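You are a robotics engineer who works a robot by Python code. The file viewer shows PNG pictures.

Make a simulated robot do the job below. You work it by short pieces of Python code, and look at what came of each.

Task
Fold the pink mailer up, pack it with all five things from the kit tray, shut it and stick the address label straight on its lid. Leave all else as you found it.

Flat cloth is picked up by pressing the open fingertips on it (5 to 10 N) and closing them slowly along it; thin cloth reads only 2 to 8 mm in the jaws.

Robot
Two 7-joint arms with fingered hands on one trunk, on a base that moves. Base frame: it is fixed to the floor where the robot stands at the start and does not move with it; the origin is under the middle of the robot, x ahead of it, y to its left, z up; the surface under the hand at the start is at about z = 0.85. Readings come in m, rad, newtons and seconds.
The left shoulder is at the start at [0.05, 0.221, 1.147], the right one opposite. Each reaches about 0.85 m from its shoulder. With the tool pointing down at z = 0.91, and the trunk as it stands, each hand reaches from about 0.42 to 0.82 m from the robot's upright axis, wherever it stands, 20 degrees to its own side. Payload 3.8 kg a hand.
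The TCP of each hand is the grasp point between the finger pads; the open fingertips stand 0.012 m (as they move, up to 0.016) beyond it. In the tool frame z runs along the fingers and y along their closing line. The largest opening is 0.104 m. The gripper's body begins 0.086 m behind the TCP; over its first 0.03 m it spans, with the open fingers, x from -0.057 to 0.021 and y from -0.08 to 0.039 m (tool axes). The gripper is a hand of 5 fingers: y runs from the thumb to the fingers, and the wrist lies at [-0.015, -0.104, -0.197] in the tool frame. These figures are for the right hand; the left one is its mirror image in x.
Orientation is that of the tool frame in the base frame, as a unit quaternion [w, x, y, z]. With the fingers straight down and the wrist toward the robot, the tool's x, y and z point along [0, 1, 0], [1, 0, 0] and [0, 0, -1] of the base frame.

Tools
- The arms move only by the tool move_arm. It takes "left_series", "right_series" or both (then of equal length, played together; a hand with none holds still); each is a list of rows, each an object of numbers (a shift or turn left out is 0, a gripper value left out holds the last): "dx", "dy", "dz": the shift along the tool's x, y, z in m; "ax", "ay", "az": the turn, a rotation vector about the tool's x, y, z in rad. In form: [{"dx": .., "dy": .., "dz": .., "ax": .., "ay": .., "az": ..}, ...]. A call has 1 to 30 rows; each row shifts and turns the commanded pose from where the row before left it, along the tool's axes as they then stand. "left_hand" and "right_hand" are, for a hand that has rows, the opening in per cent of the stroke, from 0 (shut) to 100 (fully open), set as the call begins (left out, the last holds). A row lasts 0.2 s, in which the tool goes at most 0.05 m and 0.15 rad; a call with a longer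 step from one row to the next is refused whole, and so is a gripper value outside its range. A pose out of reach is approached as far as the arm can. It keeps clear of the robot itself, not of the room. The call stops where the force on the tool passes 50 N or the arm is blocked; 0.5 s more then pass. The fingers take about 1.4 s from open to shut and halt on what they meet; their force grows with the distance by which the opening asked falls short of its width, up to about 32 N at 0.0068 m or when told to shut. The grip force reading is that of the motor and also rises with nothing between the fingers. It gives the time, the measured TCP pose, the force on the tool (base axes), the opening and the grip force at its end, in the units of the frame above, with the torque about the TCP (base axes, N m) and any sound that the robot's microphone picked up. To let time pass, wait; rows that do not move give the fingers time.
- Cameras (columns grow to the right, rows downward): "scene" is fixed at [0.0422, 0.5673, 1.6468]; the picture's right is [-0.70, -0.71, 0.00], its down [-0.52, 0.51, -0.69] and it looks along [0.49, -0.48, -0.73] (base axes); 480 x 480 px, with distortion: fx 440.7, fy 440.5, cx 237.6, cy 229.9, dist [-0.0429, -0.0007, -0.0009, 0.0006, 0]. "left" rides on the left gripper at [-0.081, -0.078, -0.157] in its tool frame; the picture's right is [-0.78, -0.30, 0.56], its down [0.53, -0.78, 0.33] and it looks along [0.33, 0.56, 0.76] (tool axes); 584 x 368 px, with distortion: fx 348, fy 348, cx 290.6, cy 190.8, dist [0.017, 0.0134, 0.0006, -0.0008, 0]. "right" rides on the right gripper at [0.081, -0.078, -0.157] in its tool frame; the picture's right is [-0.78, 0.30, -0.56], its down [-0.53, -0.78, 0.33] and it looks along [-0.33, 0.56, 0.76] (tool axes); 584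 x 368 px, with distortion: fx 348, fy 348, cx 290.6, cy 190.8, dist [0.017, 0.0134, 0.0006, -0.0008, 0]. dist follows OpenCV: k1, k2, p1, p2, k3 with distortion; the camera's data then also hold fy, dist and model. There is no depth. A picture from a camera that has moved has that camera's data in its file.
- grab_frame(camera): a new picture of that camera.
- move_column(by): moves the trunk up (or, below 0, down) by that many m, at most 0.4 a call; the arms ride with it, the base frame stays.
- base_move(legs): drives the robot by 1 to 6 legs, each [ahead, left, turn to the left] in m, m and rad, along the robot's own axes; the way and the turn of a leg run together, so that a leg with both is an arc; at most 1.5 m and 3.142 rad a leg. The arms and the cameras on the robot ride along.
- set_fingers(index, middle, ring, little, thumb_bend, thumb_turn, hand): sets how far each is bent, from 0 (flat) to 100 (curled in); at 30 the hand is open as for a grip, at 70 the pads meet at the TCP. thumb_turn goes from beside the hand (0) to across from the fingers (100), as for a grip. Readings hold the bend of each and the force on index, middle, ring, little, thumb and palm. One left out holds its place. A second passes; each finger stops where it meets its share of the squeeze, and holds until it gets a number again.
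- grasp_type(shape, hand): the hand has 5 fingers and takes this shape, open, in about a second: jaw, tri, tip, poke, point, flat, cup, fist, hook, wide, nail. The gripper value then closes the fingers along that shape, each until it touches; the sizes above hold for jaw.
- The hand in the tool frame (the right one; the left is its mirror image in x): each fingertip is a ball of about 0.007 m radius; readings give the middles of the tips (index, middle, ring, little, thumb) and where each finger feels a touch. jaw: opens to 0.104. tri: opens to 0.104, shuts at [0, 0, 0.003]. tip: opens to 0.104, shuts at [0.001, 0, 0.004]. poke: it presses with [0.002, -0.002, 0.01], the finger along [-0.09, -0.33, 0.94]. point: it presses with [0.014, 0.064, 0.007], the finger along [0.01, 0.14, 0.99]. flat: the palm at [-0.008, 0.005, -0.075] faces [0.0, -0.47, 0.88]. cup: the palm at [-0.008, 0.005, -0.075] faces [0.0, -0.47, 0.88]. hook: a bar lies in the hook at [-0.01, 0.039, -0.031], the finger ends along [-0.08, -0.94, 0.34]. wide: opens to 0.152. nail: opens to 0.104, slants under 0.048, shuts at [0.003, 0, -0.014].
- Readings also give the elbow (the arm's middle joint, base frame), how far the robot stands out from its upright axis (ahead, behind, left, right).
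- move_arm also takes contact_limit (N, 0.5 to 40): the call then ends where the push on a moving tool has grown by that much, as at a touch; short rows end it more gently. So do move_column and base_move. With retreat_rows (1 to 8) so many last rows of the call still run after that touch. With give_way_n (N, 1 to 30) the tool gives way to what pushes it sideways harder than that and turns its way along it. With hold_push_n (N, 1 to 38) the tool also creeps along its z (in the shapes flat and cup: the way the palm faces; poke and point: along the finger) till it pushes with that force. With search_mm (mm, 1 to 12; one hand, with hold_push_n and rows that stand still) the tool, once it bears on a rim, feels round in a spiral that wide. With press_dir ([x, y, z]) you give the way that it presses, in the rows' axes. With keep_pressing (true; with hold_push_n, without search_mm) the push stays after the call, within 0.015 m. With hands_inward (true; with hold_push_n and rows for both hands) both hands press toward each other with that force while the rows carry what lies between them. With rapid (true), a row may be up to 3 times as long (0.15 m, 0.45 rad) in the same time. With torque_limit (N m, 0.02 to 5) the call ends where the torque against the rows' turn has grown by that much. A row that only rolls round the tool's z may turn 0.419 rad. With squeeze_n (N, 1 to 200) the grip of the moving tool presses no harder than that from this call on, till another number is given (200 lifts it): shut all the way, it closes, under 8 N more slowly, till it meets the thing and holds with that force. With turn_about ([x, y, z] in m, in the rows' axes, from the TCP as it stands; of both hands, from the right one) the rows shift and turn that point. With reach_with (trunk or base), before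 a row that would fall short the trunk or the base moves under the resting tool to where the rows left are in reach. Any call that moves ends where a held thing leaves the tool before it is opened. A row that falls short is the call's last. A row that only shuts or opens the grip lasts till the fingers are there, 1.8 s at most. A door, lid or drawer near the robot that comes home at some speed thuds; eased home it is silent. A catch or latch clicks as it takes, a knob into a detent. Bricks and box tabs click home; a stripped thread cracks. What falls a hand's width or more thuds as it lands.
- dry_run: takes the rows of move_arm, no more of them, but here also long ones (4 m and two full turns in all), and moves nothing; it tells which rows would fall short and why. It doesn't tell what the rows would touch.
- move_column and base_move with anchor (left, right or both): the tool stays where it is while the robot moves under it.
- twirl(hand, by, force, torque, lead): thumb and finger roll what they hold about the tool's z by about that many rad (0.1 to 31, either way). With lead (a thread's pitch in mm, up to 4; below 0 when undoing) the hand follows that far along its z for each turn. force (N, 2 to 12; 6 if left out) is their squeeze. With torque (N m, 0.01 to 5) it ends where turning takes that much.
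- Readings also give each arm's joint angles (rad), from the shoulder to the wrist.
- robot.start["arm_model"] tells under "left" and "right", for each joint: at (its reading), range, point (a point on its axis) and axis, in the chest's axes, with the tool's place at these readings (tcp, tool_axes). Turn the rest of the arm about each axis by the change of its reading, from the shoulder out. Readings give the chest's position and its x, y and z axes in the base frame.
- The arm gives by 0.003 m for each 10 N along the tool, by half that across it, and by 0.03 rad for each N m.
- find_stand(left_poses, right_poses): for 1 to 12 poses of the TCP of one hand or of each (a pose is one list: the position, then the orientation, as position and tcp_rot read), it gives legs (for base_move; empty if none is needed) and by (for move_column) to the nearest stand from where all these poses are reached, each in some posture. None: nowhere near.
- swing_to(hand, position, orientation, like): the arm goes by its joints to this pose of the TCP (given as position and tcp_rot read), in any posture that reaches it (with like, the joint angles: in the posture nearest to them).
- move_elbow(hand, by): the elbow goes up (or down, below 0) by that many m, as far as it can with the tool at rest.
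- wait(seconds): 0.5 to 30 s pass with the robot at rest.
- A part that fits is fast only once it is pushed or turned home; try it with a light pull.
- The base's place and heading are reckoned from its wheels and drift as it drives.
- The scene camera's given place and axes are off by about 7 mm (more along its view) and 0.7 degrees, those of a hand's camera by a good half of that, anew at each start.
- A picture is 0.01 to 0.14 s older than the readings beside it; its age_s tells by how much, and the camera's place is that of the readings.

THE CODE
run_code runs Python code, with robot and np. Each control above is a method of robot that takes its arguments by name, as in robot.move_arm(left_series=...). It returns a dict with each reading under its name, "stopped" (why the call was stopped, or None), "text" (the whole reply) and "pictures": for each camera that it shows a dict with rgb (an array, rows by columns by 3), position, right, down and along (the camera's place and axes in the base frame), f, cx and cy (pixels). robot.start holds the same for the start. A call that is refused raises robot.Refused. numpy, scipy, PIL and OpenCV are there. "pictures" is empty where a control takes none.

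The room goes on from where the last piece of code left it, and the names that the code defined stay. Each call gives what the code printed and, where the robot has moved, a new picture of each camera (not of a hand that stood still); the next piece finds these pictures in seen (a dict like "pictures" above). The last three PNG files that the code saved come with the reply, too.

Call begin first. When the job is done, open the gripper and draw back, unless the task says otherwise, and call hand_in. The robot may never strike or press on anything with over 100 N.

Request:
begin()

```text
The code runs in /workdir/runs/start0.
time: 0.0
left_position: [0.5398, 0.2378, 1.107]
left_tcp_rot: [0.0, 0.707, 0.707, 0.0]
left_wrist_force: [0.0, 0.6, 0.0]
left_moment: [0.0, 0.0, 0.02]
left_finger_gap: 0.1037
left_finger_force: 0.0
left_shape: jaw
left_bend: [30.0, 30.0, 30.0, 30.0, 30.0, 97.0]
left_finger forces: [0.0, 0.0, 0.0, 0.0, 0.0, 0.1]
left_fingertips: [[-0.0057, 0.0575, 0.0027], [0.0112, 0.059, 0.0039], [0.028, 0.0602, 0.0002], [0.0435, 0.0575, -0.0194], [-0.0002, -0.0586, 0.0018]]
left_joint angles: [1.159, 0.562, -0.298, 1.868, 0.696, -2.007, 0.45]
left_elbow: [0.2782, 0.3711, 1.0408]
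right_position: [0.5635, -0.2248, 1.055]
right_tcp_rot: [0.0, 0.707, 0.707, 0.0]
right_wrist_force: [-0.6, -0.4, -0.2]
right_moment: [0.02, 0.01, 0.0]
right_finger_gap: 0.1038
right_finger_force: 0.0
right_shape: jaw
right_bend: [30.0, 30.0, 30.0, 30.0, 30.0, 97.0]
right_finger forces: [0.0, 0.0, 0.1, 0.0, 0.0, 0.1]
right_fingertips: [[0.0057, 0.0571, 0.0033], [-0.0108, 0.0591, 0.0039], [-0.0289, 0.0591, 0.0012], [-0.0429, 0.0572, -0.0188], [-0.0003, -0.059, 0.0022]]
right_joint angles: [0.988, 0.279, -0.133, 1.845, 0.328, -1.995, 0.218]
right_elbow: [0.2815, -0.3001, 0.983]
trunk travel left (down, up): [-0.225, 0.231]
robot x, y, heading: [0.0014, 0.0004, 0.005]
stands out: [0.64, 0.317, 0.445, 0.36]
chest position: [0.0112, 0.0, 1.1521]
chest axes: [[0.99, 0.0, -0.1411], [0.0, 1.0, 0.0], [0.1411, 0.0, 0.99]]
at 0 s; pictures: scene, right, left
```

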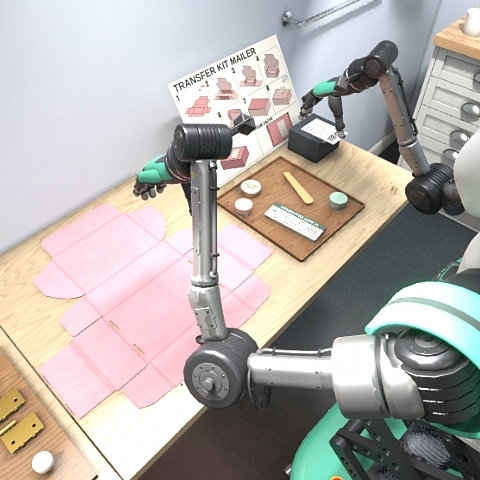

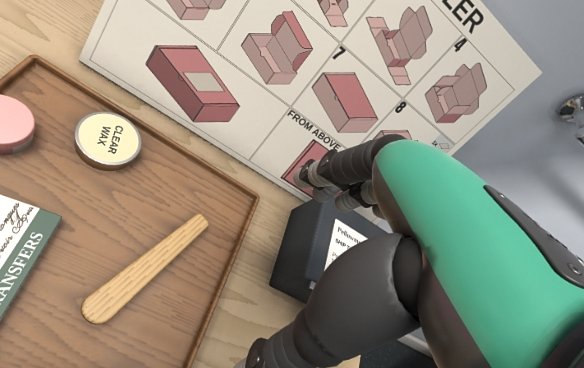

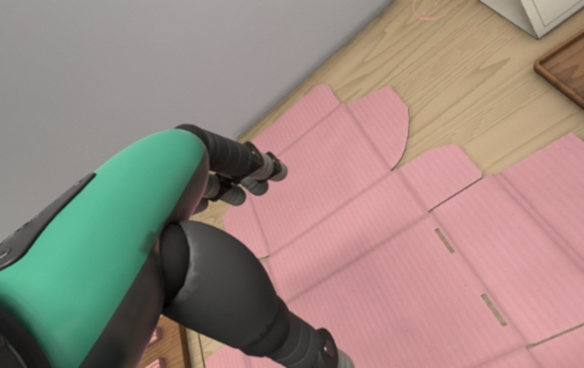

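```python
import cv2, json
from PIL import Image
print(robot.start.keys())
for k,v in robot.start['pictures'].items():
    print(k,{kk:(vv if kk!='rgb' else vv.shape) for kk,vv in v.items()})
print(robot.start['arm_model'])
def save(img,name,s=2):
    im=cv2.resize(img,None,fx=s,fy=s,interpolation=cv2.INTER_CUBIC)
    Image.fromarray(im).save(name)
save(robot.start['pictures']['scene']['rgb'],'scene.png',3)
save(robot.start['pictures']['right']['rgb'],'right.png',2)
import os; print(os.getcwd())
```

```text
dict_keys(['stopped', 'text', 'time', 'left_position', 'left_tcp_rot', 'left_wrist_force', 'left_moment', 'left_finger_gap', 'left_finger_force', 'left_shape', 'left_bend', 'left_finger forces', 'left_fingertips', 'left_joint angles', 'left_elbow', 'right_position', 'right_tcp_rot', 'right_wrist_force', 'right_moment', 'right_finger_gap', 'right_finger_force', 'right_shape', 'right_bend', 'right_finger forces', 'right_fingertips', 'right_joint angles', 'right_elbow', 'trunk travel left (down, up)', 'robot x, y, heading', 'stands out', 'chest position', 'chest axes', 'pictures', 'arm_model'])
scene {'position': array([0.0422, 0.5673, 1.6468]), 'right': array([-0.6997, -0.7144,  0.    ]), 'down': array([-0.5181,  0.5074, -0.6886]), 'along': array([ 0.4919, -0.4818, -0.7252]), 'f': 440.7, 'cx': 237.6, 'cy': 229.9, 'fy': 440.5, 'dist': array([-0.0429, -0.0007, -0.0009,  0.0006,  0.    ]), 'model': 'radial', 'age_s': 0.103, 'rgb': (480, 480, 3)}
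right {'position': array([ 0.4853, -0.143 ,  1.2136]), 'right': array([ 0.295 , -0.7766,  0.5567]), 'down': array([-0.7774, -0.5337, -0.3327]), 'along': array([ 0.5555, -0.3347, -0.7612]), 'f': 348.0, 'cx': 290.6, 'cy': 190.8, 'fy': 348.0, 'dist': array([ 0.017 ,  0.0134,  0.0006, -0.0008,  0.    ]), 'model': 'radial', 'age_s': 0.09, 'rgb': (368, 584, 3)}
left {'position': array([0.4621, 0.1577, 1.2648]), 'right': array([-0.2965, -0.7776, -0.5546]), 'down': array([-0.7783,  0.5332, -0.3315]), 'along': array([ 0.5535,  0.3334, -0.7633]), 'f': 348.0, 'cx': 290.6, 'cy': 190.8, 'fy': 348.0, 'dist': array([ 0.017 ,  0.0134,  0.0006, -0.0008,  0.    ]), 'model': 'radial', 'age_s': 0.096, 'rgb': (368, 584, 3)}
{'left': {'at': [1.15942, 0.56269, -0.29845, 1.86715, 0.69726, -2.00783, 0.44977], 'range': [[-1.15192, 2.96706], [-0.40143, 2.56563], [-2.56563, 2.56563], [0.03491, 2.51327], [-2.86234, 2.86234], [-2.00713, 2.00713], [-3.00197, 3.00197]], 'point': [[0.0396, 0.1521, 0.0002], [0.0396, 0.2211, 0.0002], [0.1076, 0.2678, -0.0294], [0.2816, 0.3695, -0.0744], [0.3371, 0.3411, 0.0151], [0.3987, 0.2533, 0.2106], [0.4377, 0.2533, 0.1718]], 'axis': [[0.0, -1.0, 0.0], [0.3996, 0.0, 0.9167], [-0.7754, -0.5335, 0.338], [0.3499, -0.8084, -0.4734], [-0.2764, 0.3937, -0.8767], [-0.3064, -0.9007, -0.3079], [-0.7083, -0.0003, 0.7059]], 'slides': [False, False, False, False, False, False, False], 'tcp': [0.5299, 0.2384, 0.03], 'tool_axes': [[-0.0005, 1.0, 0.0], [0.99, 0.0005, 0.1408], [0.1408, 0.0, -0.99]]}, 'right': {'at': [0.98803, 0.27838, -0.13247, 1.84551, 0.32777, -1.99543, 0.21782], 'range': [[-1.15192, 2.96706], [-0.40143, 2.56563], [-2.56563, 2.56563], [0.03491, 2.51327], [-2.86234, 2.86234], [-2.00713, 2.00713], [-3.00197, 3.00197]], 'point': [[0.0396, -0.1521, 0.0002], [0.0396, -0.2211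, 0.0002], [0.11, -0.2452, -0.0461], [0.2911, -0.2976, -0.1303], [0.3539, -0.2838, -0.0423], [0.4289, -0.2399, 0.1631], [0.4678, -0.2399, 0.1243]], 'axis': [[0.0, -1.0, 0.0], [-0.5501, 0.0, -0.8351], [0.8029, -0.2748, -0.5289], [-0.1548, -0.9531, 0.2602], [0.3362, 0.1968, 0.921], [0.1525, -0.9764, 0.153], [0.7083, 0.0001, -0.7059]], 'slides': [False, False, False, False, False, False, False], 'tcp': [0.5601, -0.2249, -0.0174], 'tool_axes': [[0.0, 1.0, 0.0001], [0.99, -0.0001, 0.1409], [0.1409, 0.0001, -0.99]]}}
/workdir/runs/start0
at 0 s; pictures: scene.png, right.png
```

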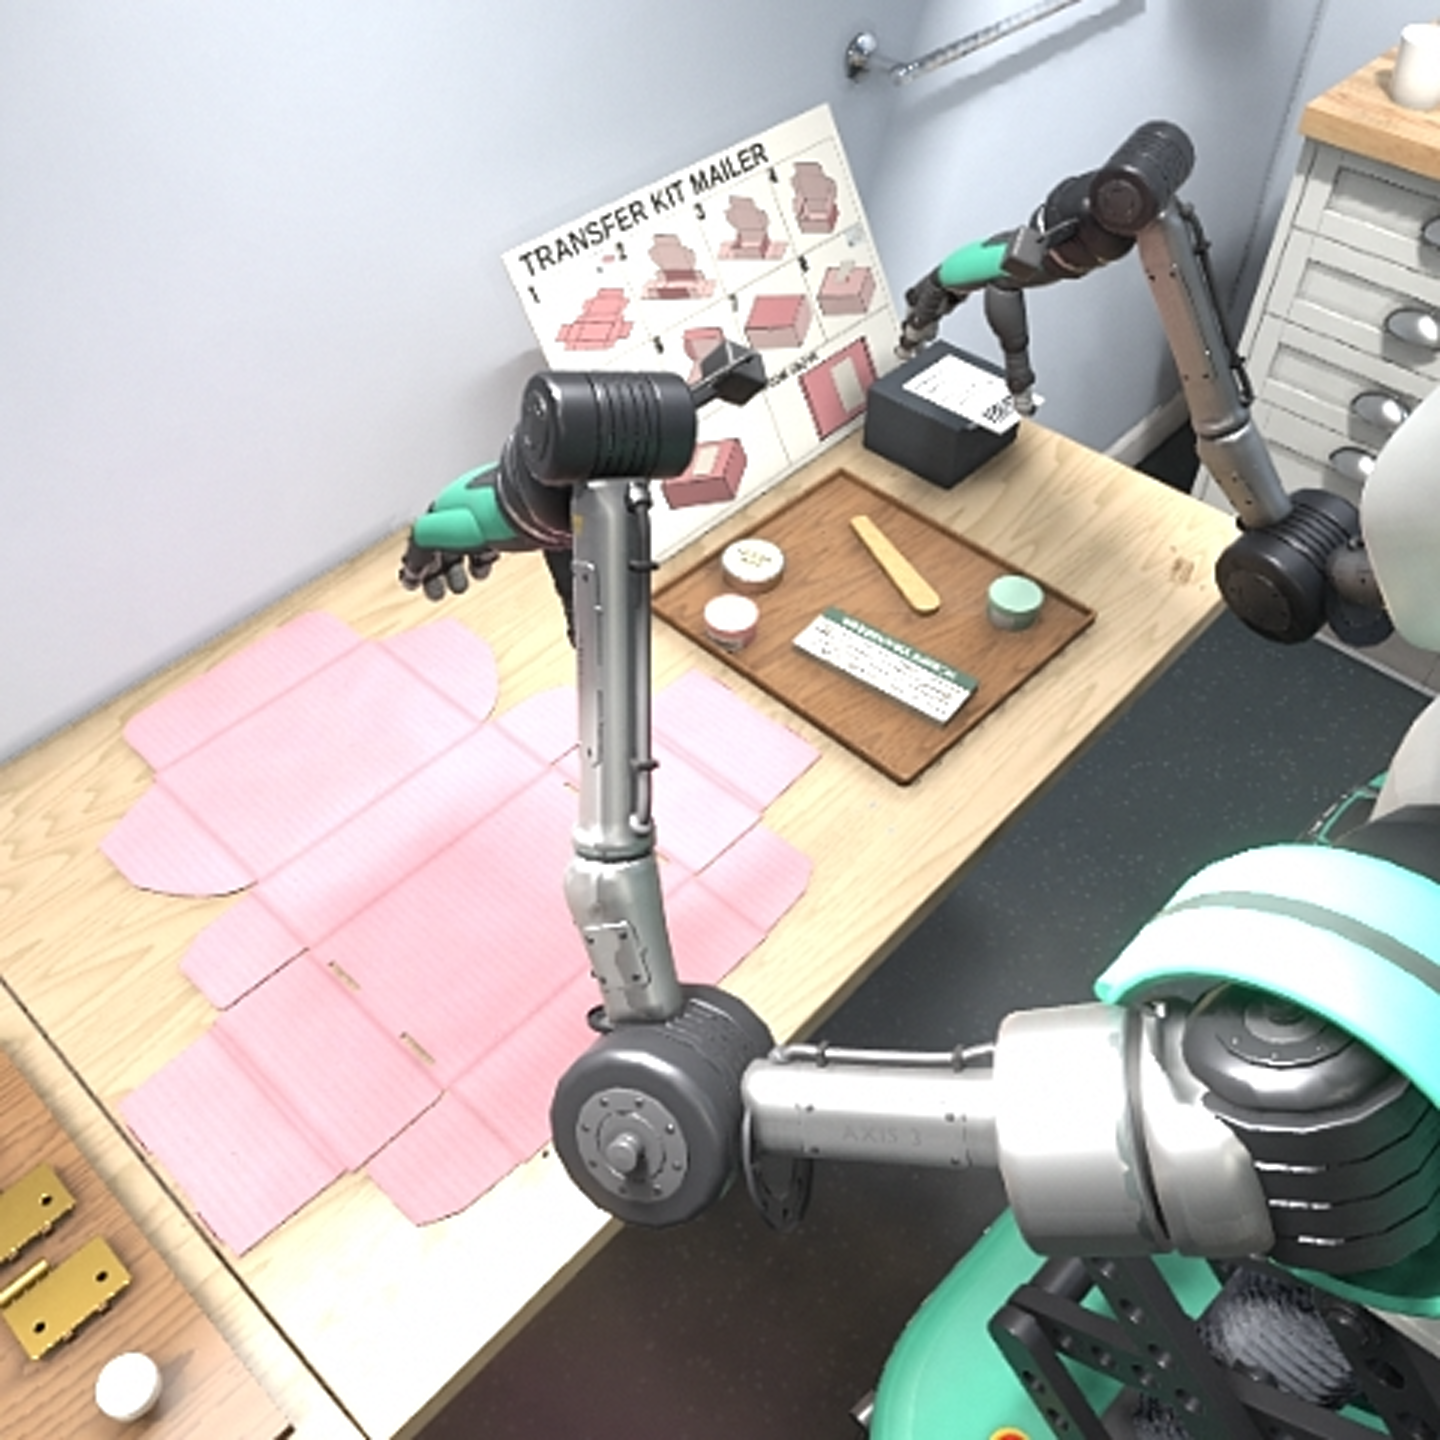

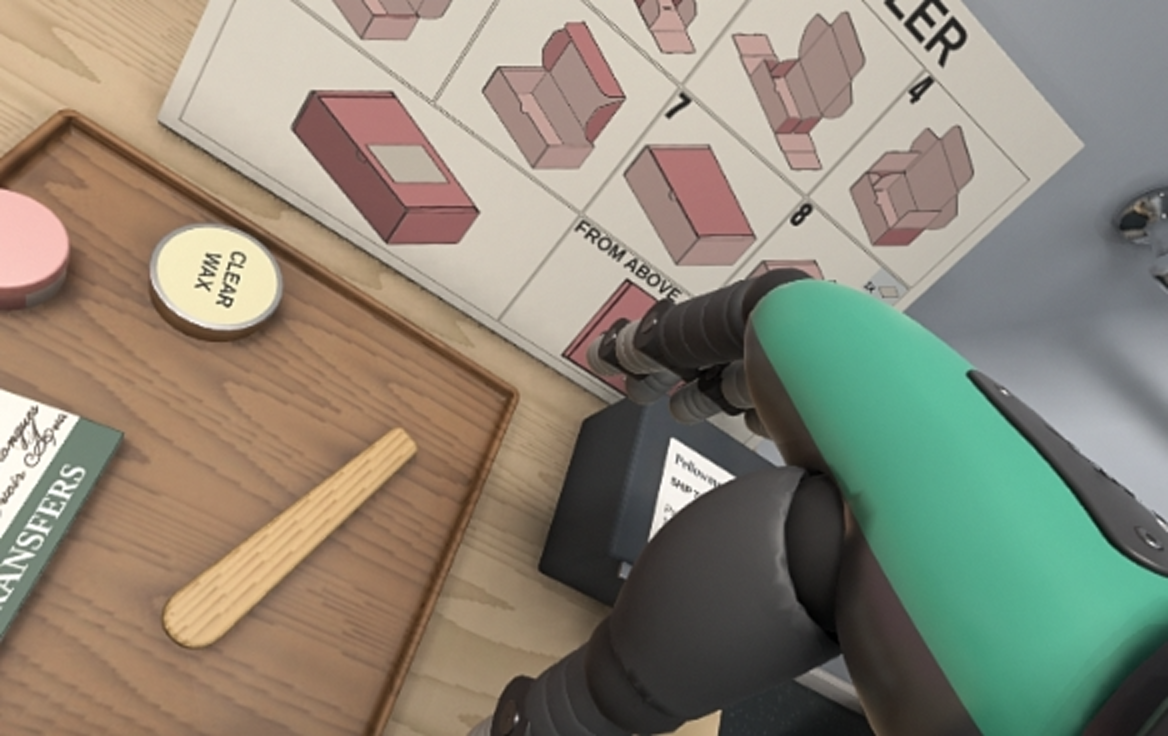

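```python
lib = r'''
import numpy as np, cv2, time
from PIL import Image
from scipy.spatial.transform import Rotation as Rot, Slerp
np.set_printoptions(precision=4,suppress=True,linewidth=160)
def q2R(q): return Rot.from_quat([q[1],q[2],q[3],q[0]]).as_matrix()
def R2q(R):
    q=Rot.from_matrix(R).as_quat(); return [float(q[3]),float(q[0]),float(q[1]),float(q[2])]
def rx(a): return Rot.from_euler('x',a,degrees=True).as_matrix()
def ry(a): return Rot.from_euler('y',a,degrees=True).as_matrix()
def rz(a): return Rot.from_euler('z',a,degrees=True).as_matrix()
RD=np.array([[0,1,0],[1,0,0],[0,0,-1.]]).T
def save(img,name,s=2):
    im=cv2.resize(img,None,fx=s,fy=s,interpolation=cv2.INTER_CUBIC) if s!=1 else img
    Image.fromarray(im).save(name)
def camK(c): return np.array([[c['f'],0,c['cx']],[0,c.get('fy',c['f']),c['cy']],[0,0,1.]])
def camR(c): return np.array([c['right'],c['down'],c['along']])
def proj(c,P):
    P=np.atleast_2d(np.array(P,float)); X=(P-c['position'])@camR(c).T
    x=X[:,0]/X[:,2]; y=X[:,1]/X[:,2]; k1,k2,p1,p2,k3=c['dist']; r2=x*x+y*y
    r2c=np.minimum(r2,2.0)
    d=1+k1*r2c+k2*r2c*r2c+k3*r2c**3
    xd=x*d+2*p1*x*y+p2*(r2+2*x*x); yd=y*d+p1*(r2+2*y*y)+2*p2*x*y
    uv=np.c_[c['f']*xd+c['cx'],c.get('fy',c['f'])*yd+c['cy']]
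    uv[X[:,2]<=0.005]=-1e4
    return uv
def ray(c,uv):
    p=cv2.undistortPoints(np.array(uv,float).reshape(-1,1,2),camK(c),np.array(c['dist'],float)).reshape(-1,2)
    d=np.c_[p,np.ones(len(p))]@camR(c)
    return d/np.linalg.norm(d,axis=1)[:,None]
def onz(c,uv,z):
    d=ray(c,uv); t=(z-c['position'][2])/d[:,2]
    return c['position']+d*t[:,None]
def tri(obs):
    A=np.zeros((3,3));b=np.zeros(3)
    for c,uv in obs:
        d=ray(c,uv)[0];M=np.eye(3)-np.outer(d,d);A+=M;b+=M@c['position']
    P=np.linalg.solve(A,b)
    return P,[float(np.linalg.norm(proj(c,P)[0]-np.array(uv))) for c,uv in obs]
def ortho(c,z,xr,yr,res=0.001,grid=0.05):
    # picture: up = +x, right = -y
    xs=np.arange(xr[1],xr[0],-res); ys=np.arange(yr[1],yr[0],-res)
    Y,X=np.meshgrid(ys,xs); P=np.c_[X.ravel(),Y.ravel(),np.full(X.size,z)]
    uv=proj(c,P).astype(np.float32)
    im=cv2.remap(c['rgb'],uv[:,0].reshape(X.shape),uv[:,1].reshape(X.shape),cv2.INTER_CUBIC)
    if grid:
        im=im.copy()
        for x in np.arange(np.ceil(xr[0]/grid)*grid,xr[1],grid):
            r=int(round((xr[1]-x)/res)); cv2.putText(im,'%.2f'%x,(2,r-2),0,0.4,(0,0,255),1)
            for y in np.arange(np.ceil(yr[0]/grid)*grid,yr[1],grid):
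                cc=int(round((yr[1]-y)/res)); cv2.drawMarker(im,(cc,r),(0,0,255),cv2.MARKER_CROSS,7,1)
        for y in np.arange(np.ceil(yr[0]/grid)*grid,yr[1],grid):
            cc=int(round((yr[1]-y)/res)); cv2.putText(im,'%.2f'%y,(cc-12,12),0,0.4,(0,0,255),1)
    return im
'''
open('lib.py','w').write(lib); exec(lib)
S=dict(robot.start)
c=robot.start['pictures']['scene']
save(ortho(c,0.85,(0.2,0.95),(-0.5,0.75)),'o.png',1)
save(ortho(robot.start['pictures']['left'],0.85,(0.3,0.95),(-0.1,0.6)),'o2.png',1)
save(ortho(robot.start['pictures']['right'],0.85,(0.3,0.95),(-0.5,0.2)),'o3.png',1)
print([a for a in dir(robot) if not a.startswith('_')])
```

```text
['Refused', 'start']
at 0 s; pictures: o.png, o2.png, o3.png
```

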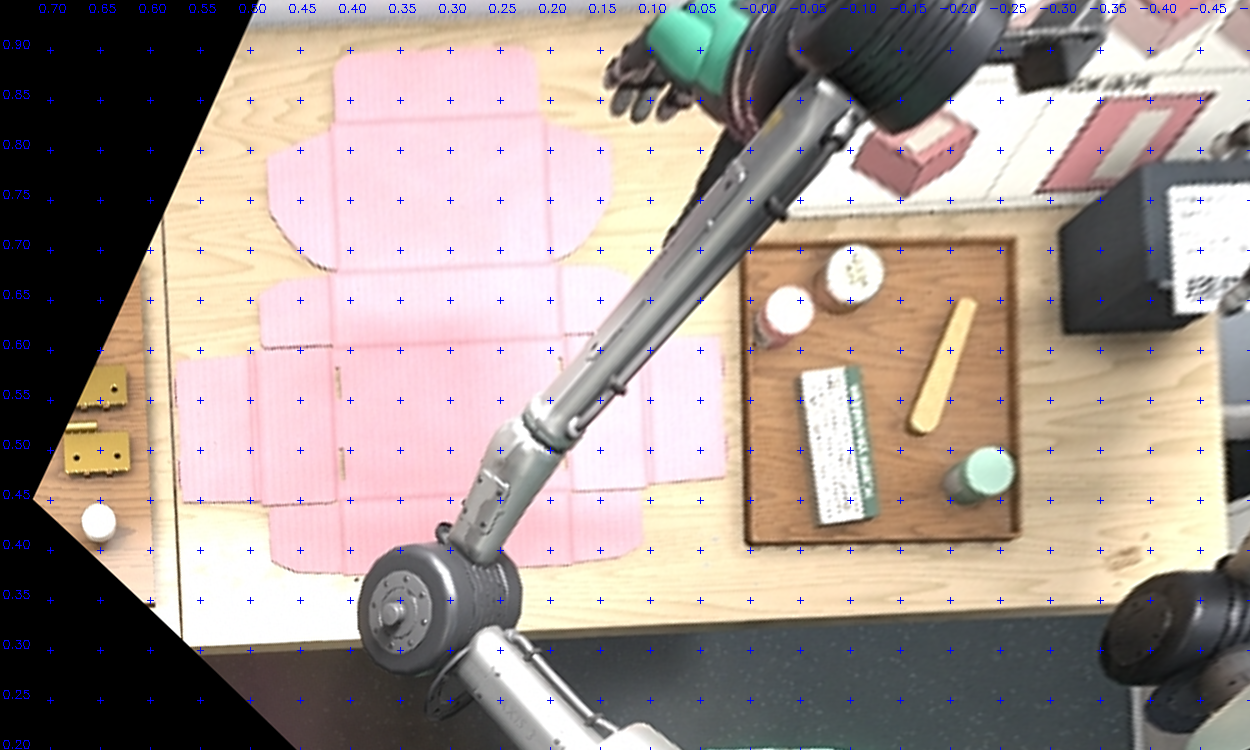

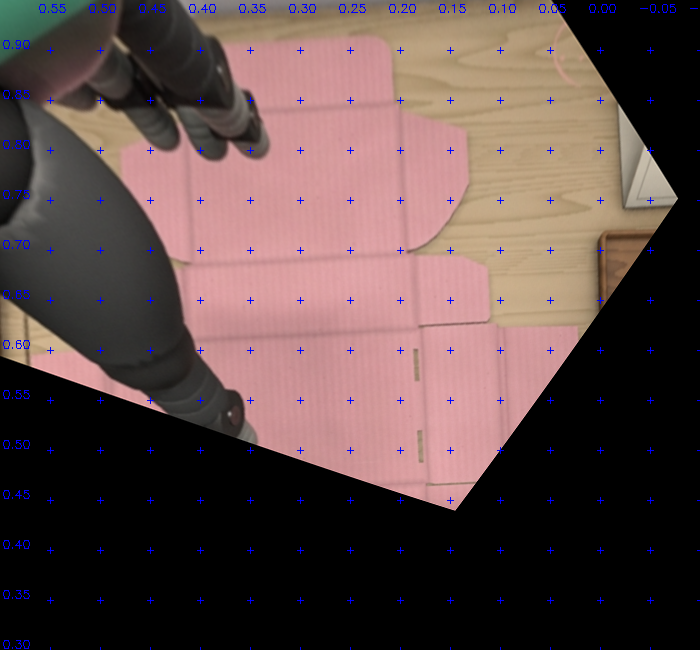

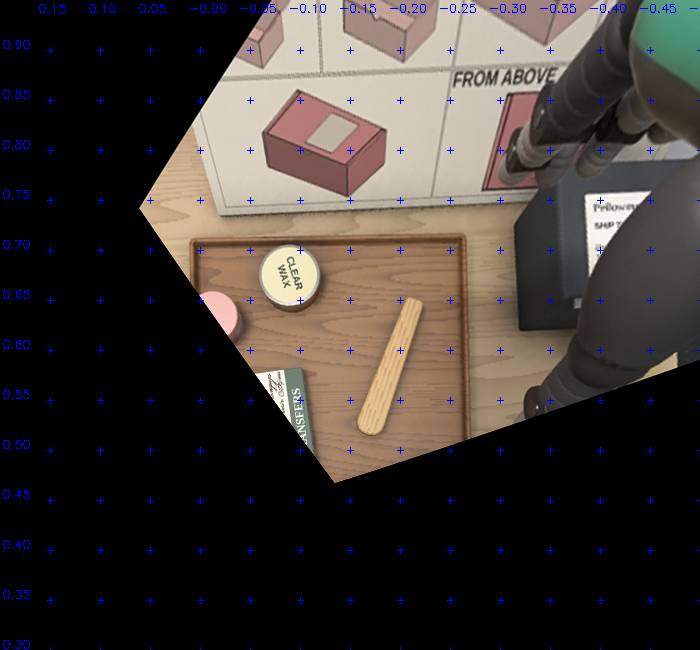

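```python
lib2 = r'''
LOG=[]
def upd(r):
    for k,v in r.items():
        if k!='pictures': S[k]=v
    if r.get('pictures'): PIC.update(r['pictures'])
    return r
def pose(h): return np.array(S[h+'_position'],float), q2R(S[h+'_tcp_rot'])
def mkrows(p0,R0,wps,ns):
    rows=[];p=p0.copy();R=R0.copy()
    for (p1,R1),n in zip(wps,ns):
        pa,Ra=p.copy(),R.copy(); rv=Rot.from_matrix(Ra.T@R1).as_rotvec()
        for i in range(1,n+1):
            pn=pa+(np.array(p1)-pa)*i/n; Rn=Ra@Rot.from_rotvec(rv*i/n).as_matrix()
            d=R.T@(pn-p); a=Rot.from_matrix(R.T@Rn).as_rotvec()
            rows.append(dict(dx=float(d[0]),dy=float(d[1]),dz=float(d[2]),ax=float(a[0]),ay=float(a[1]),az=float(a[2])))
            p,R=pn,Rn
    return rows
def nsteps(p0,R0,wps,v,w):
    ns=[];p,R=p0,R0
    for p1,R1 in wps:
        ns.append(max(1,int(np.ceil(np.linalg.norm(np.array(p1)-p)/v-1e-6)),int(np.ceil(np.linalg.norm(Rot.from_matrix(R.T@R1).as_rotvec())/w-1e-6))))
        p,R=np.array(p1),R1
    return ns
def normw(h,w):
    p,R=pose(h); out=[]
    if isinstance(w,tuple): w=[w]
    for a,b in w:
        p=p if a is None else np.array(a,float); R=R if b is None else b
        out.append((p,R))
    return out
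def st(h=None):
    for hh in ([h] if h else ['left','right']):
        p,R=pose(hh)
        print(hh[0].upper(),'p',p,'z',R[:,2].round(2),'y',R[:,1].round(2),'F',S[hh+'_wrist_force'],'M',S[hh+'_moment'],'gap',S[hh+'_finger_gap'],'ff',S[hh+'_finger forces'])
def go(L=None,R=None,v=0.04,w=0.13,lh=None,rh=None,quiet=False,**kw):
    W={}
    if L is not None: W['left']=normw('left',L)
    if R is not None: W['right']=normw('right',R)
    N=[nsteps(*pose(h),W[h],v,w) for h in W]
    ns=[max(x) for x in zip(*N)]
    rows={h:mkrows(*pose(h),W[h],ns) for h in W}
    n=sum(ns); k=int(np.ceil(n/30)); m=int(np.ceil(n/k))
    for i in range(0,n,m):
        a={h+'_series':rows[h][i:i+m] for h in W}
        if i==0:
            if lh is not None: a['left_hand']=lh
            if rh is not None: a['right_hand']=rh
        r=upd(robot.move_arm(**a,**kw))
        if r['stopped']:
            print('STOPPED:',r['stopped']); break
    for h in W:
        p,Rm=pose(h); e=p-W[h][-1][0]; ea=np.degrees(np.linalg.norm(Rot.from_matrix(Rm.T@W[h][-1][1]).as_rotvec()))
        if not quiet or np.linalg.norm(e)>0.004 or ea>2: 
            print(' err',h,(e*1000).round(1),'%.1f deg'%ea,end=' | '); st(h)
    return r
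def dry(L=None,R=None,v=0.1,w=0.4):
    W={}
    if L is not None: W['left']=normw('left',L)
    if R is not None: W['right']=normw('right',R)
    N=[nsteps(*pose(h),W[h],v,w) for h in W]
    ns=[max(x) for x in zip(*N)]
    r=robot.dry_run(**{h+'_series':mkrows(*pose(h),W[h],ns) for h in W})
    print(r['text'][:900]); return r
def grab(cam):
    r=robot.grab_frame(camera=cam); PIC.update(r['pictures']); return r['pictures'][cam]
CAMP={'right':np.array([0.081,-0.078,-0.157]),'left':np.array([-0.081,-0.078,-0.157])}
'''
open('lib2.py','w').write(lib2); PIC=dict(robot.start['pictures']); exec(lib2)
CAMR={}
for h in ['left','right']:
    p,R=pose(h); c=PIC[h]
    CAMR[h]=R.T@camR(c).T; CAMP[h]=R.T@(c['position']-p)
    print(CAMP[h],CAMR[h])
p,R=pose('right')
# tilt the hand forward and yaw
Rn=rz(25)@ry(-30)@RD
print(Rn, Rn@CAMR['right'][:,2])
r=dry(R=([0.60,-0.28,1.13],Rn))
```

```text
[-0.0801 -0.0777 -0.1578] [[-0.7776  0.5332  0.3334]
 [-0.2965 -0.7783  0.5535]
 [ 0.5546  0.3315  0.7633]]
[ 0.0818 -0.0782 -0.1586] [[-0.7766 -0.5337 -0.3347]
 [ 0.295  -0.7774  0.5555]
 [-0.5567  0.3327  0.7612]]
[[-0.4226  0.7849  0.4532]
 [ 0.9063  0.366   0.2113]
 [ 0.      0.5    -0.866 ]] [ 0.9224  0.0608 -0.3815]
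every row is in reach
right fingertips at the last pose, as now bent (base frame): [[0.644, -0.253, 1.157], [0.652, -0.268, 1.157], [0.658, -0.284, 1.161], [0.654, -0.302, 1.176], [0.554, -0.301, 1.1]]
at 0 s; pictures: scene
```

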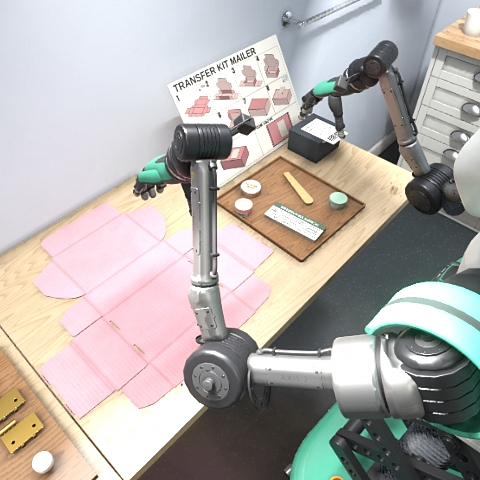

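```python
Rn=rz(15)@ry(-20)@RD
r=go(R=([0.58,-0.28,1.13],Rn))
print(r['text'])
save(grab('right')['rgb'],'r.png',2.5)
```

```text
err right [-0.2 -0.1  0.3] 0.3 deg | R p [ 0.5798 -0.2801  1.1303] z [ 0.33  0.08 -0.94] y [0.91 0.25 0.34] F [0.1, 0.5, -0.1] M [-0.03, 0.03, -0.01] gap 0.1038 ff [0.1, 0.0, 0.0, 0.0, 0.0, 0.0]
time: 1.4
left_position: [0.5401, 0.2378, 1.1068]
left_tcp_rot: [-0.001, 0.707, 0.707, -0.001]
left_wrist_force: [-0.1, -0.1, -0.6]
left_moment: [0.03, -0.01, -0.03]
left_finger_gap: 0.1037
left_finger_force: 0.0
left_shape: jaw
left_bend: [30.0, 30.0, 30.0, 30.0, 30.0, 97.0]
left_finger forces: [0.1, 0.0, 0.0, 0.0, 0.1, 0.0]
left_fingertips: [[-0.0057, 0.0575, 0.0027], [0.0112, 0.059, 0.0039], [0.028, 0.0602, 0.0002], [0.0435, 0.0575, -0.0194], [-0.0002, -0.0586, 0.0018]]
left_joint angles: [1.159, 0.562, -0.298, 1.866, 0.696, -2.007, 0.45]
left_elbow: [0.2784, 0.3698, 1.0406]
right_position: [0.5798, -0.2801, 1.1303]
right_tcp_rot: [0.107, 0.599, 0.782, 0.136]
right_wrist_force: [0.1, 0.5, -0.1]
right_moment: [-0.03, 0.03, -0.01]
right_finger_gap: 0.1038
right_finger_force: 0.0
right_shape: jaw
right_bend: [30.0, 30.0, 30.0, 30.0, 30.0, 97.0]
right_finger forces: [0.1, 0.0, 0.0, 0.0, 0.0, 0.0]
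right_fingertips: [[0.0057, 0.0571, 0.0033], [-0.0108, 0.0591, 0.0039], [-0.0289, 0.0591, 0.0012], [-0.0429, 0.0572, -0.0188], [-0.0003, -0.059, 0.0022]]
right_joint angles: [0.983, 0.358, 0.119, 1.89, 0.599, -1.766, -0.101]
right_elbow: [0.2711, -0.3268, 0.9838]
right joints allow a turn about the tool's z of: [1.92, -2.967]
trunk travel left (down, up): [-0.225, 0.231]
robot x, y, heading: [0.0014, 0.0004, 0.005]
stands out: [0.651, 0.317, 0.445, 0.385]
chest position: [0.0113, 0.0001, 1.1521]
chest axes: [[0.99, 0.0, -0.1413], [0.0, 1.0, -0.0001], [0.1413, 0.0001, 0.99]]
at 1 s; pictures: scene, right, r.png
```

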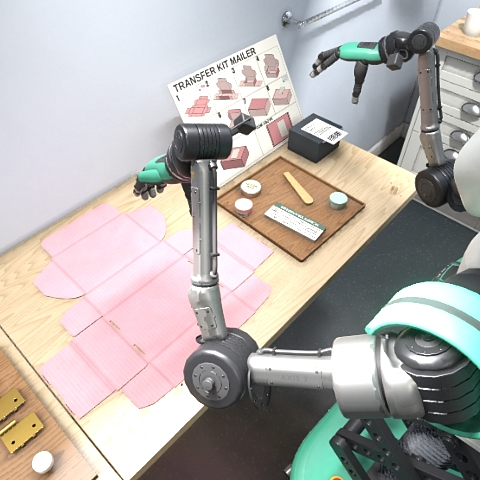

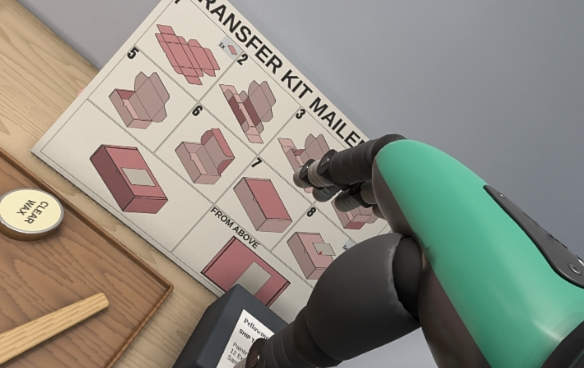

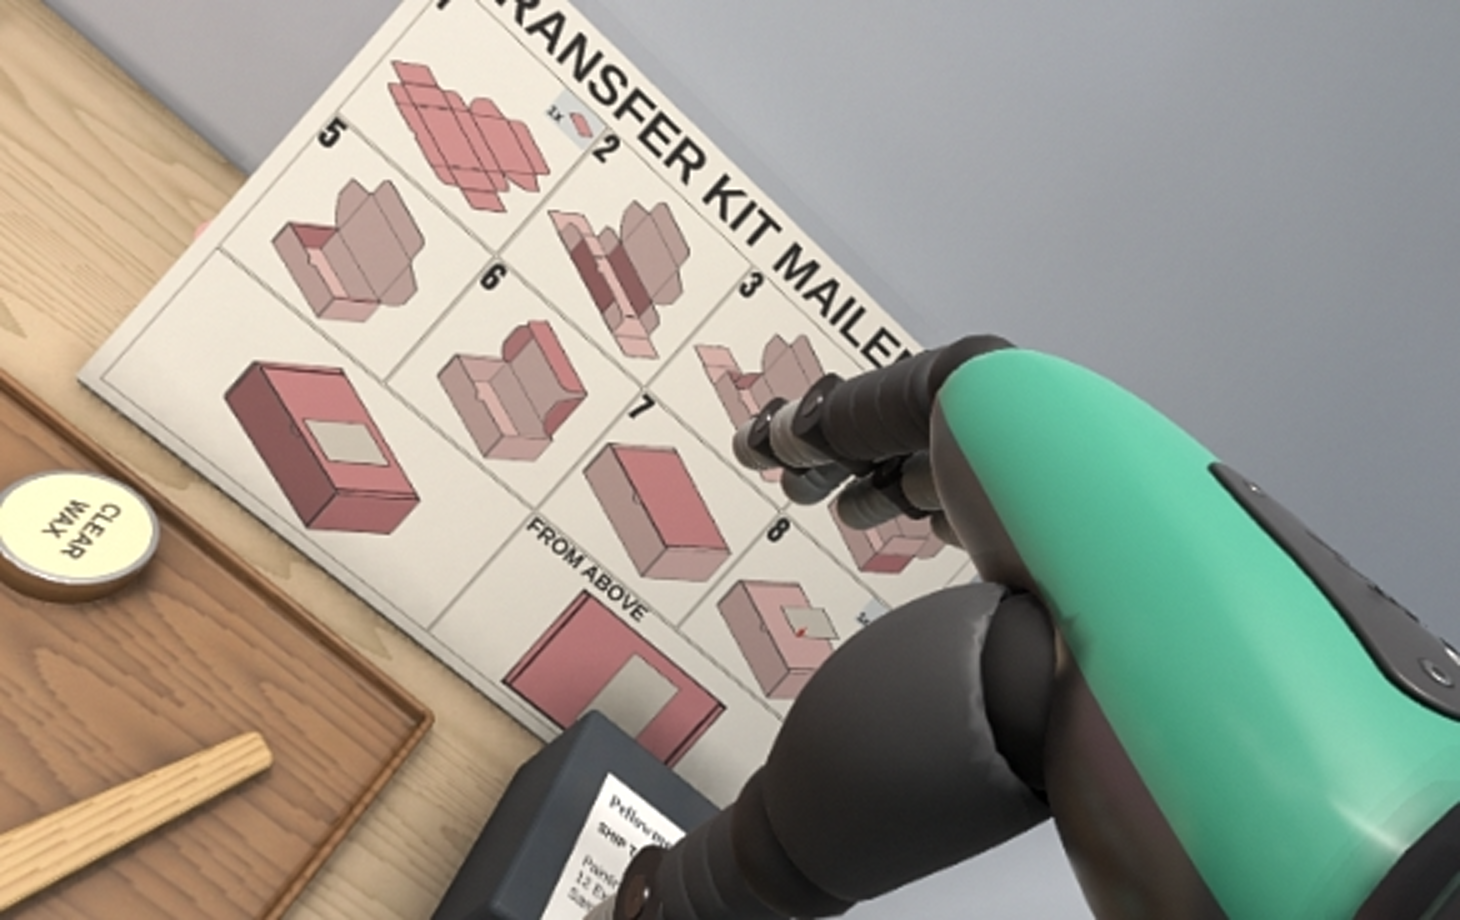

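```python
c1=PIC['right']; c0=robot.start['pictures']['right']; cs=robot.start['pictures']['scene']
print(tri([(c0,(541,73)),(cs,(828/3,103/3))]))
print(tri([(c0,(80,61)),(c1,(31,151))]))
Rn=rz(5)@ry(-25)@RD
r=go(R=([0.66,-0.27,1.13],Rn))
c2=grab('right')
save(c2['rgb'],'r.png',2.5)
```

```text
(array([ 0.8922, -0.4234,  1.1119]), [0.806740681593884, 0.26834657205589785])
(array([ 0.7334, -0.0211,  0.8509]), [0.5198599651751603, 0.5445275014353619])
 err right [-2.8  0.6  0.8] 0.5 deg | R p [ 0.6572 -0.2694  1.1308] z [ 0.42  0.04 -0.91] y [0.9  0.07 0.42] F [0.1, -1.5, -0.7] M [0.0, -0.02, 0.0] gap 0.1039 ff [0.1, 0.1, 0.0, 0.0, 0.0, 0.0]
at 3 s; pictures: scene, right, r.png
```

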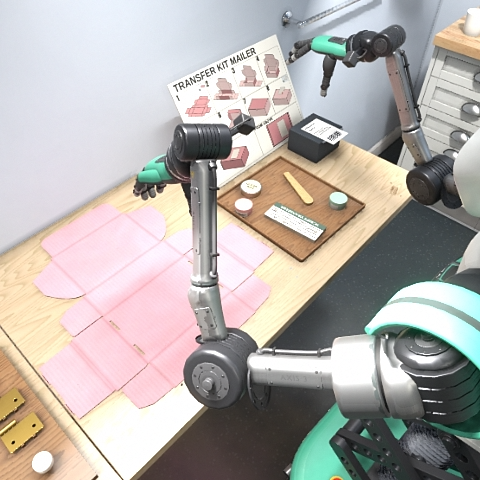

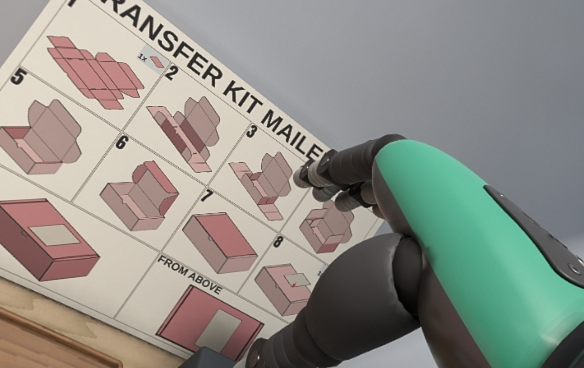

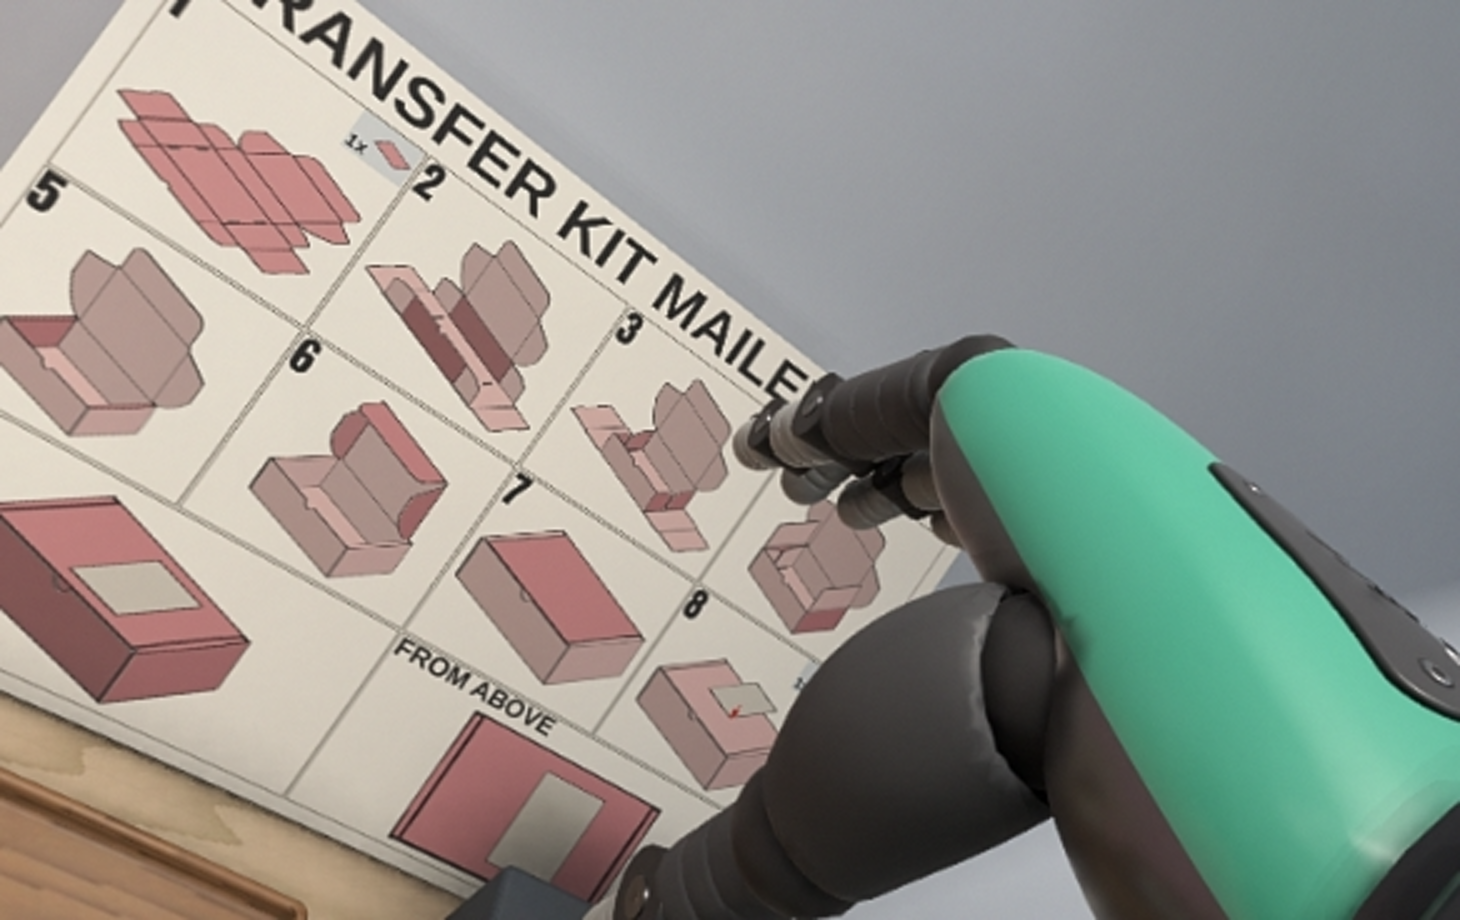

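```python
def rect(c,o,u,v,W,H,res):
    u=np.array(u)/np.linalg.norm(u); v=np.array(v)/np.linalg.norm(v)
    a,b=np.meshgrid(np.arange(0,W,res),np.arange(H,0,-res))
    P=np.array(o)+a.ravel()[:,None]*u+b.ravel()[:,None]*v
    uv=proj(c,P).astype(np.float32)
    return cv2.remap(c['rgb'],uv[:,0].reshape(a.shape),uv[:,1].reshape(a.shape),cv2.INTER_LANCZOS4)
o=np.array([0.7334,-0.0211,0.851]); u=np.array([0.025,-1,0]); v=np.array([0.149,0.004,0.261])
save(rect(c2,o,u,v,0.41,0.305,0.0003),'card1.png',1)
r=go(R=([0.64,-0.41,1.10],rz(5)@ry(-15)@RD))
c3=grab('right')
save(rect(c3,o,u,v,0.41,0.305,0.0003),'card2.png',1)
```

```text
err right [ 2.5  0.1 -2. ] 0.3 deg | R p [ 0.6425 -0.4099  1.098 ] z [ 0.26  0.02 -0.96] y [0.96 0.09 0.26] F [0.2, 0.4, 0.6] M [-0.02, 0.0, 0.03] gap 0.1039 ff [0.0, 0.0, 0.0, 0.1, 0.0, 0.0]
at 4 s; pictures: scene, right, card1.png, card2.png
```

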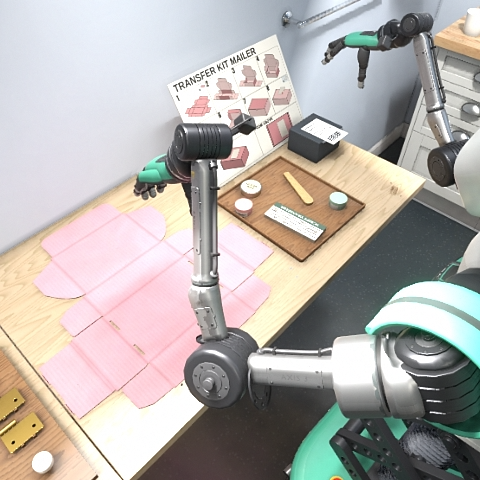

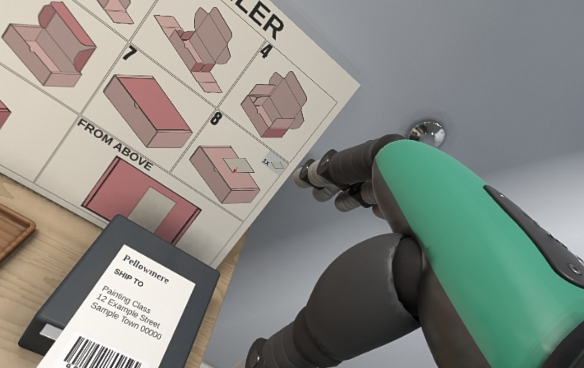

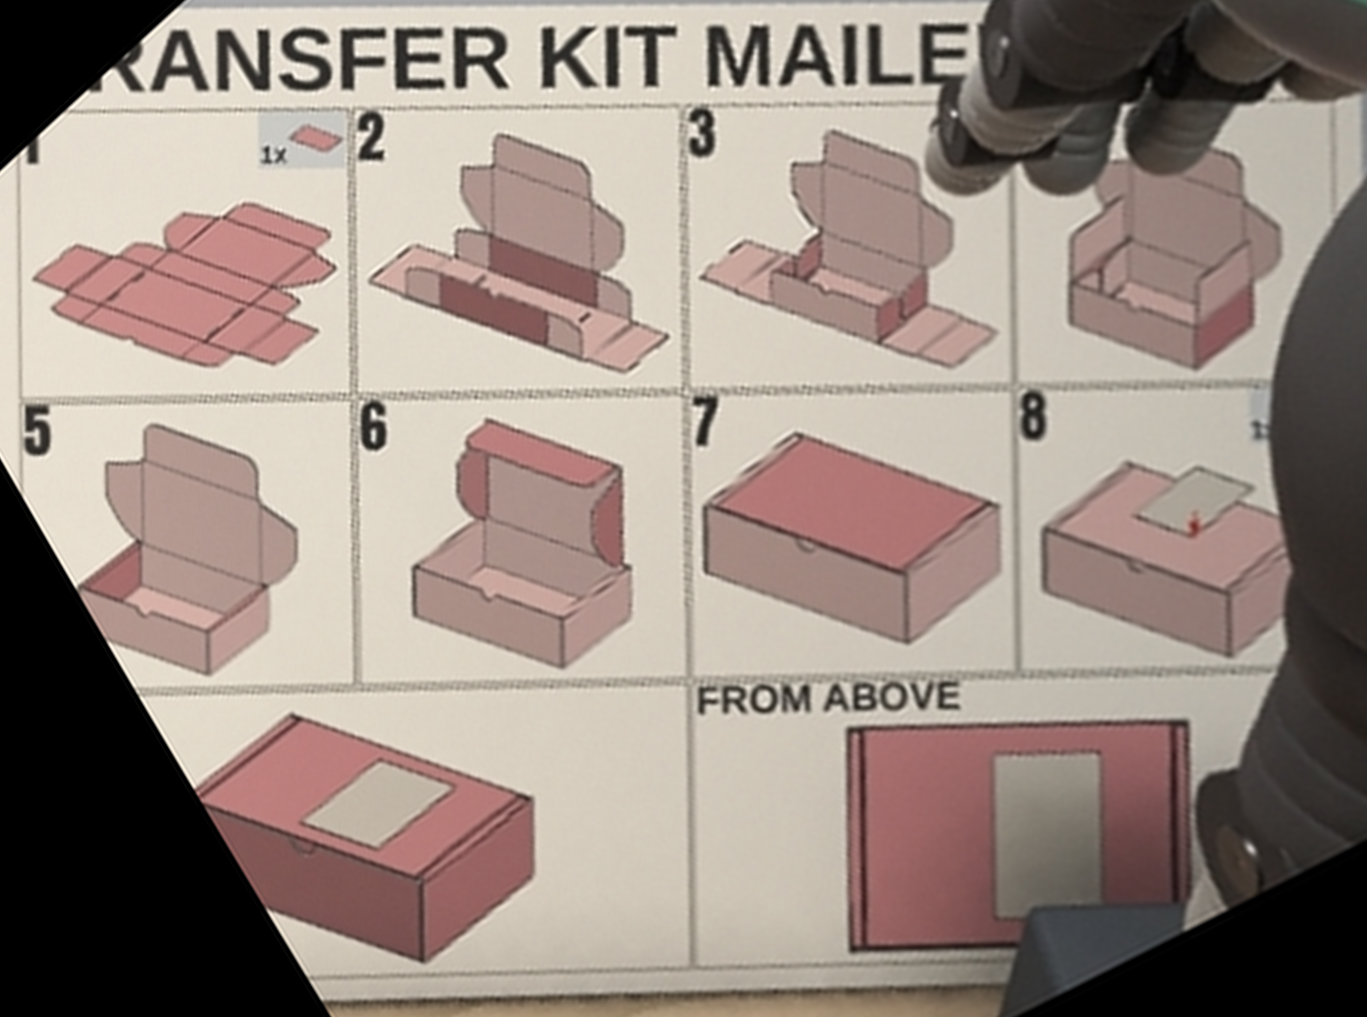

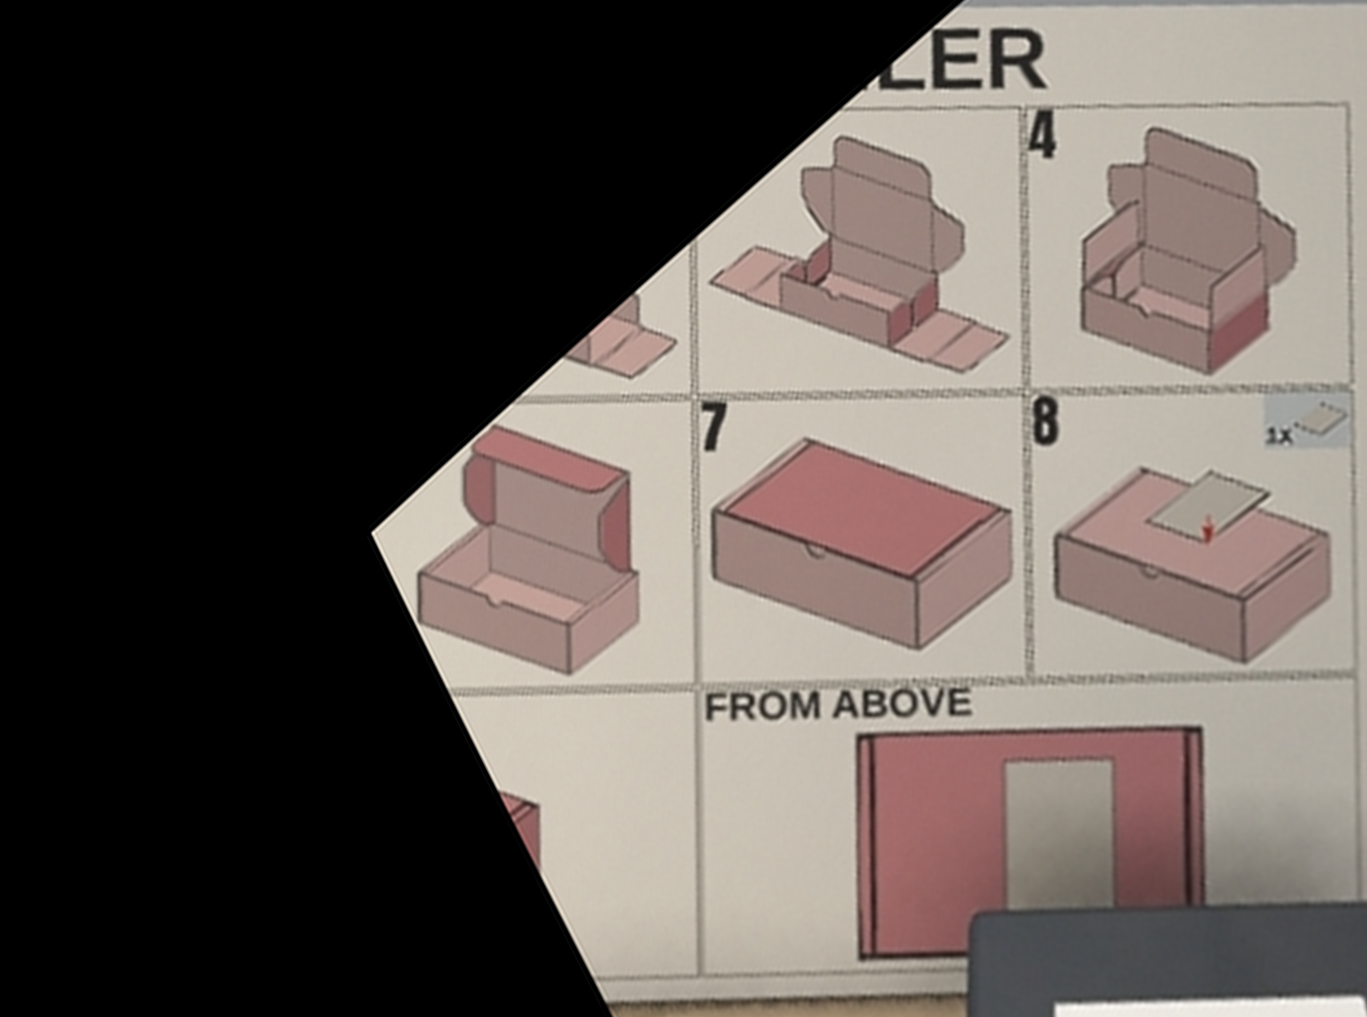

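```python
r=go(L=([0.50,0.33,1.12],RD),R=([0.52,-0.30,1.12],RD))
cl1=grab('left'); cr1=grab('right')
save(cl1['rgb'],'l.png',2.5)
save(ortho(cl1,0.852,(0.3,0.95),(-0.05,0.62),res=0.0006),'o2.png',1)
save(cr1['rgb'],'r.png',2.5)
```

```text
err left [0.9 0.2 1.3] 0.0 deg | L p [0.5009 0.3302 1.1213] z [ 0.  0. -1.] y [1. 0. 0.] F [-0.9, -0.1, 0.2] M [0.0, 0.02, 0.01] gap 0.1037 ff [0.1, 0.1, 0.0, 0.0, 0.0, 0.0]
 err right [0.  1.  3.3] 0.2 deg | R p [ 0.52   -0.299   1.1233] z [ 0. -0. -1.] y [1. 0. 0.] F [-0.4, 0.2, -1.1] M [-0.01, -0.01, 0.01] gap 0.1039 ff [0.1, 0.1, 0.0, 0.0, 0.0, 0.1]
at 6 s; pictures: scene, right, left, l.png, o2.png, r.png
```

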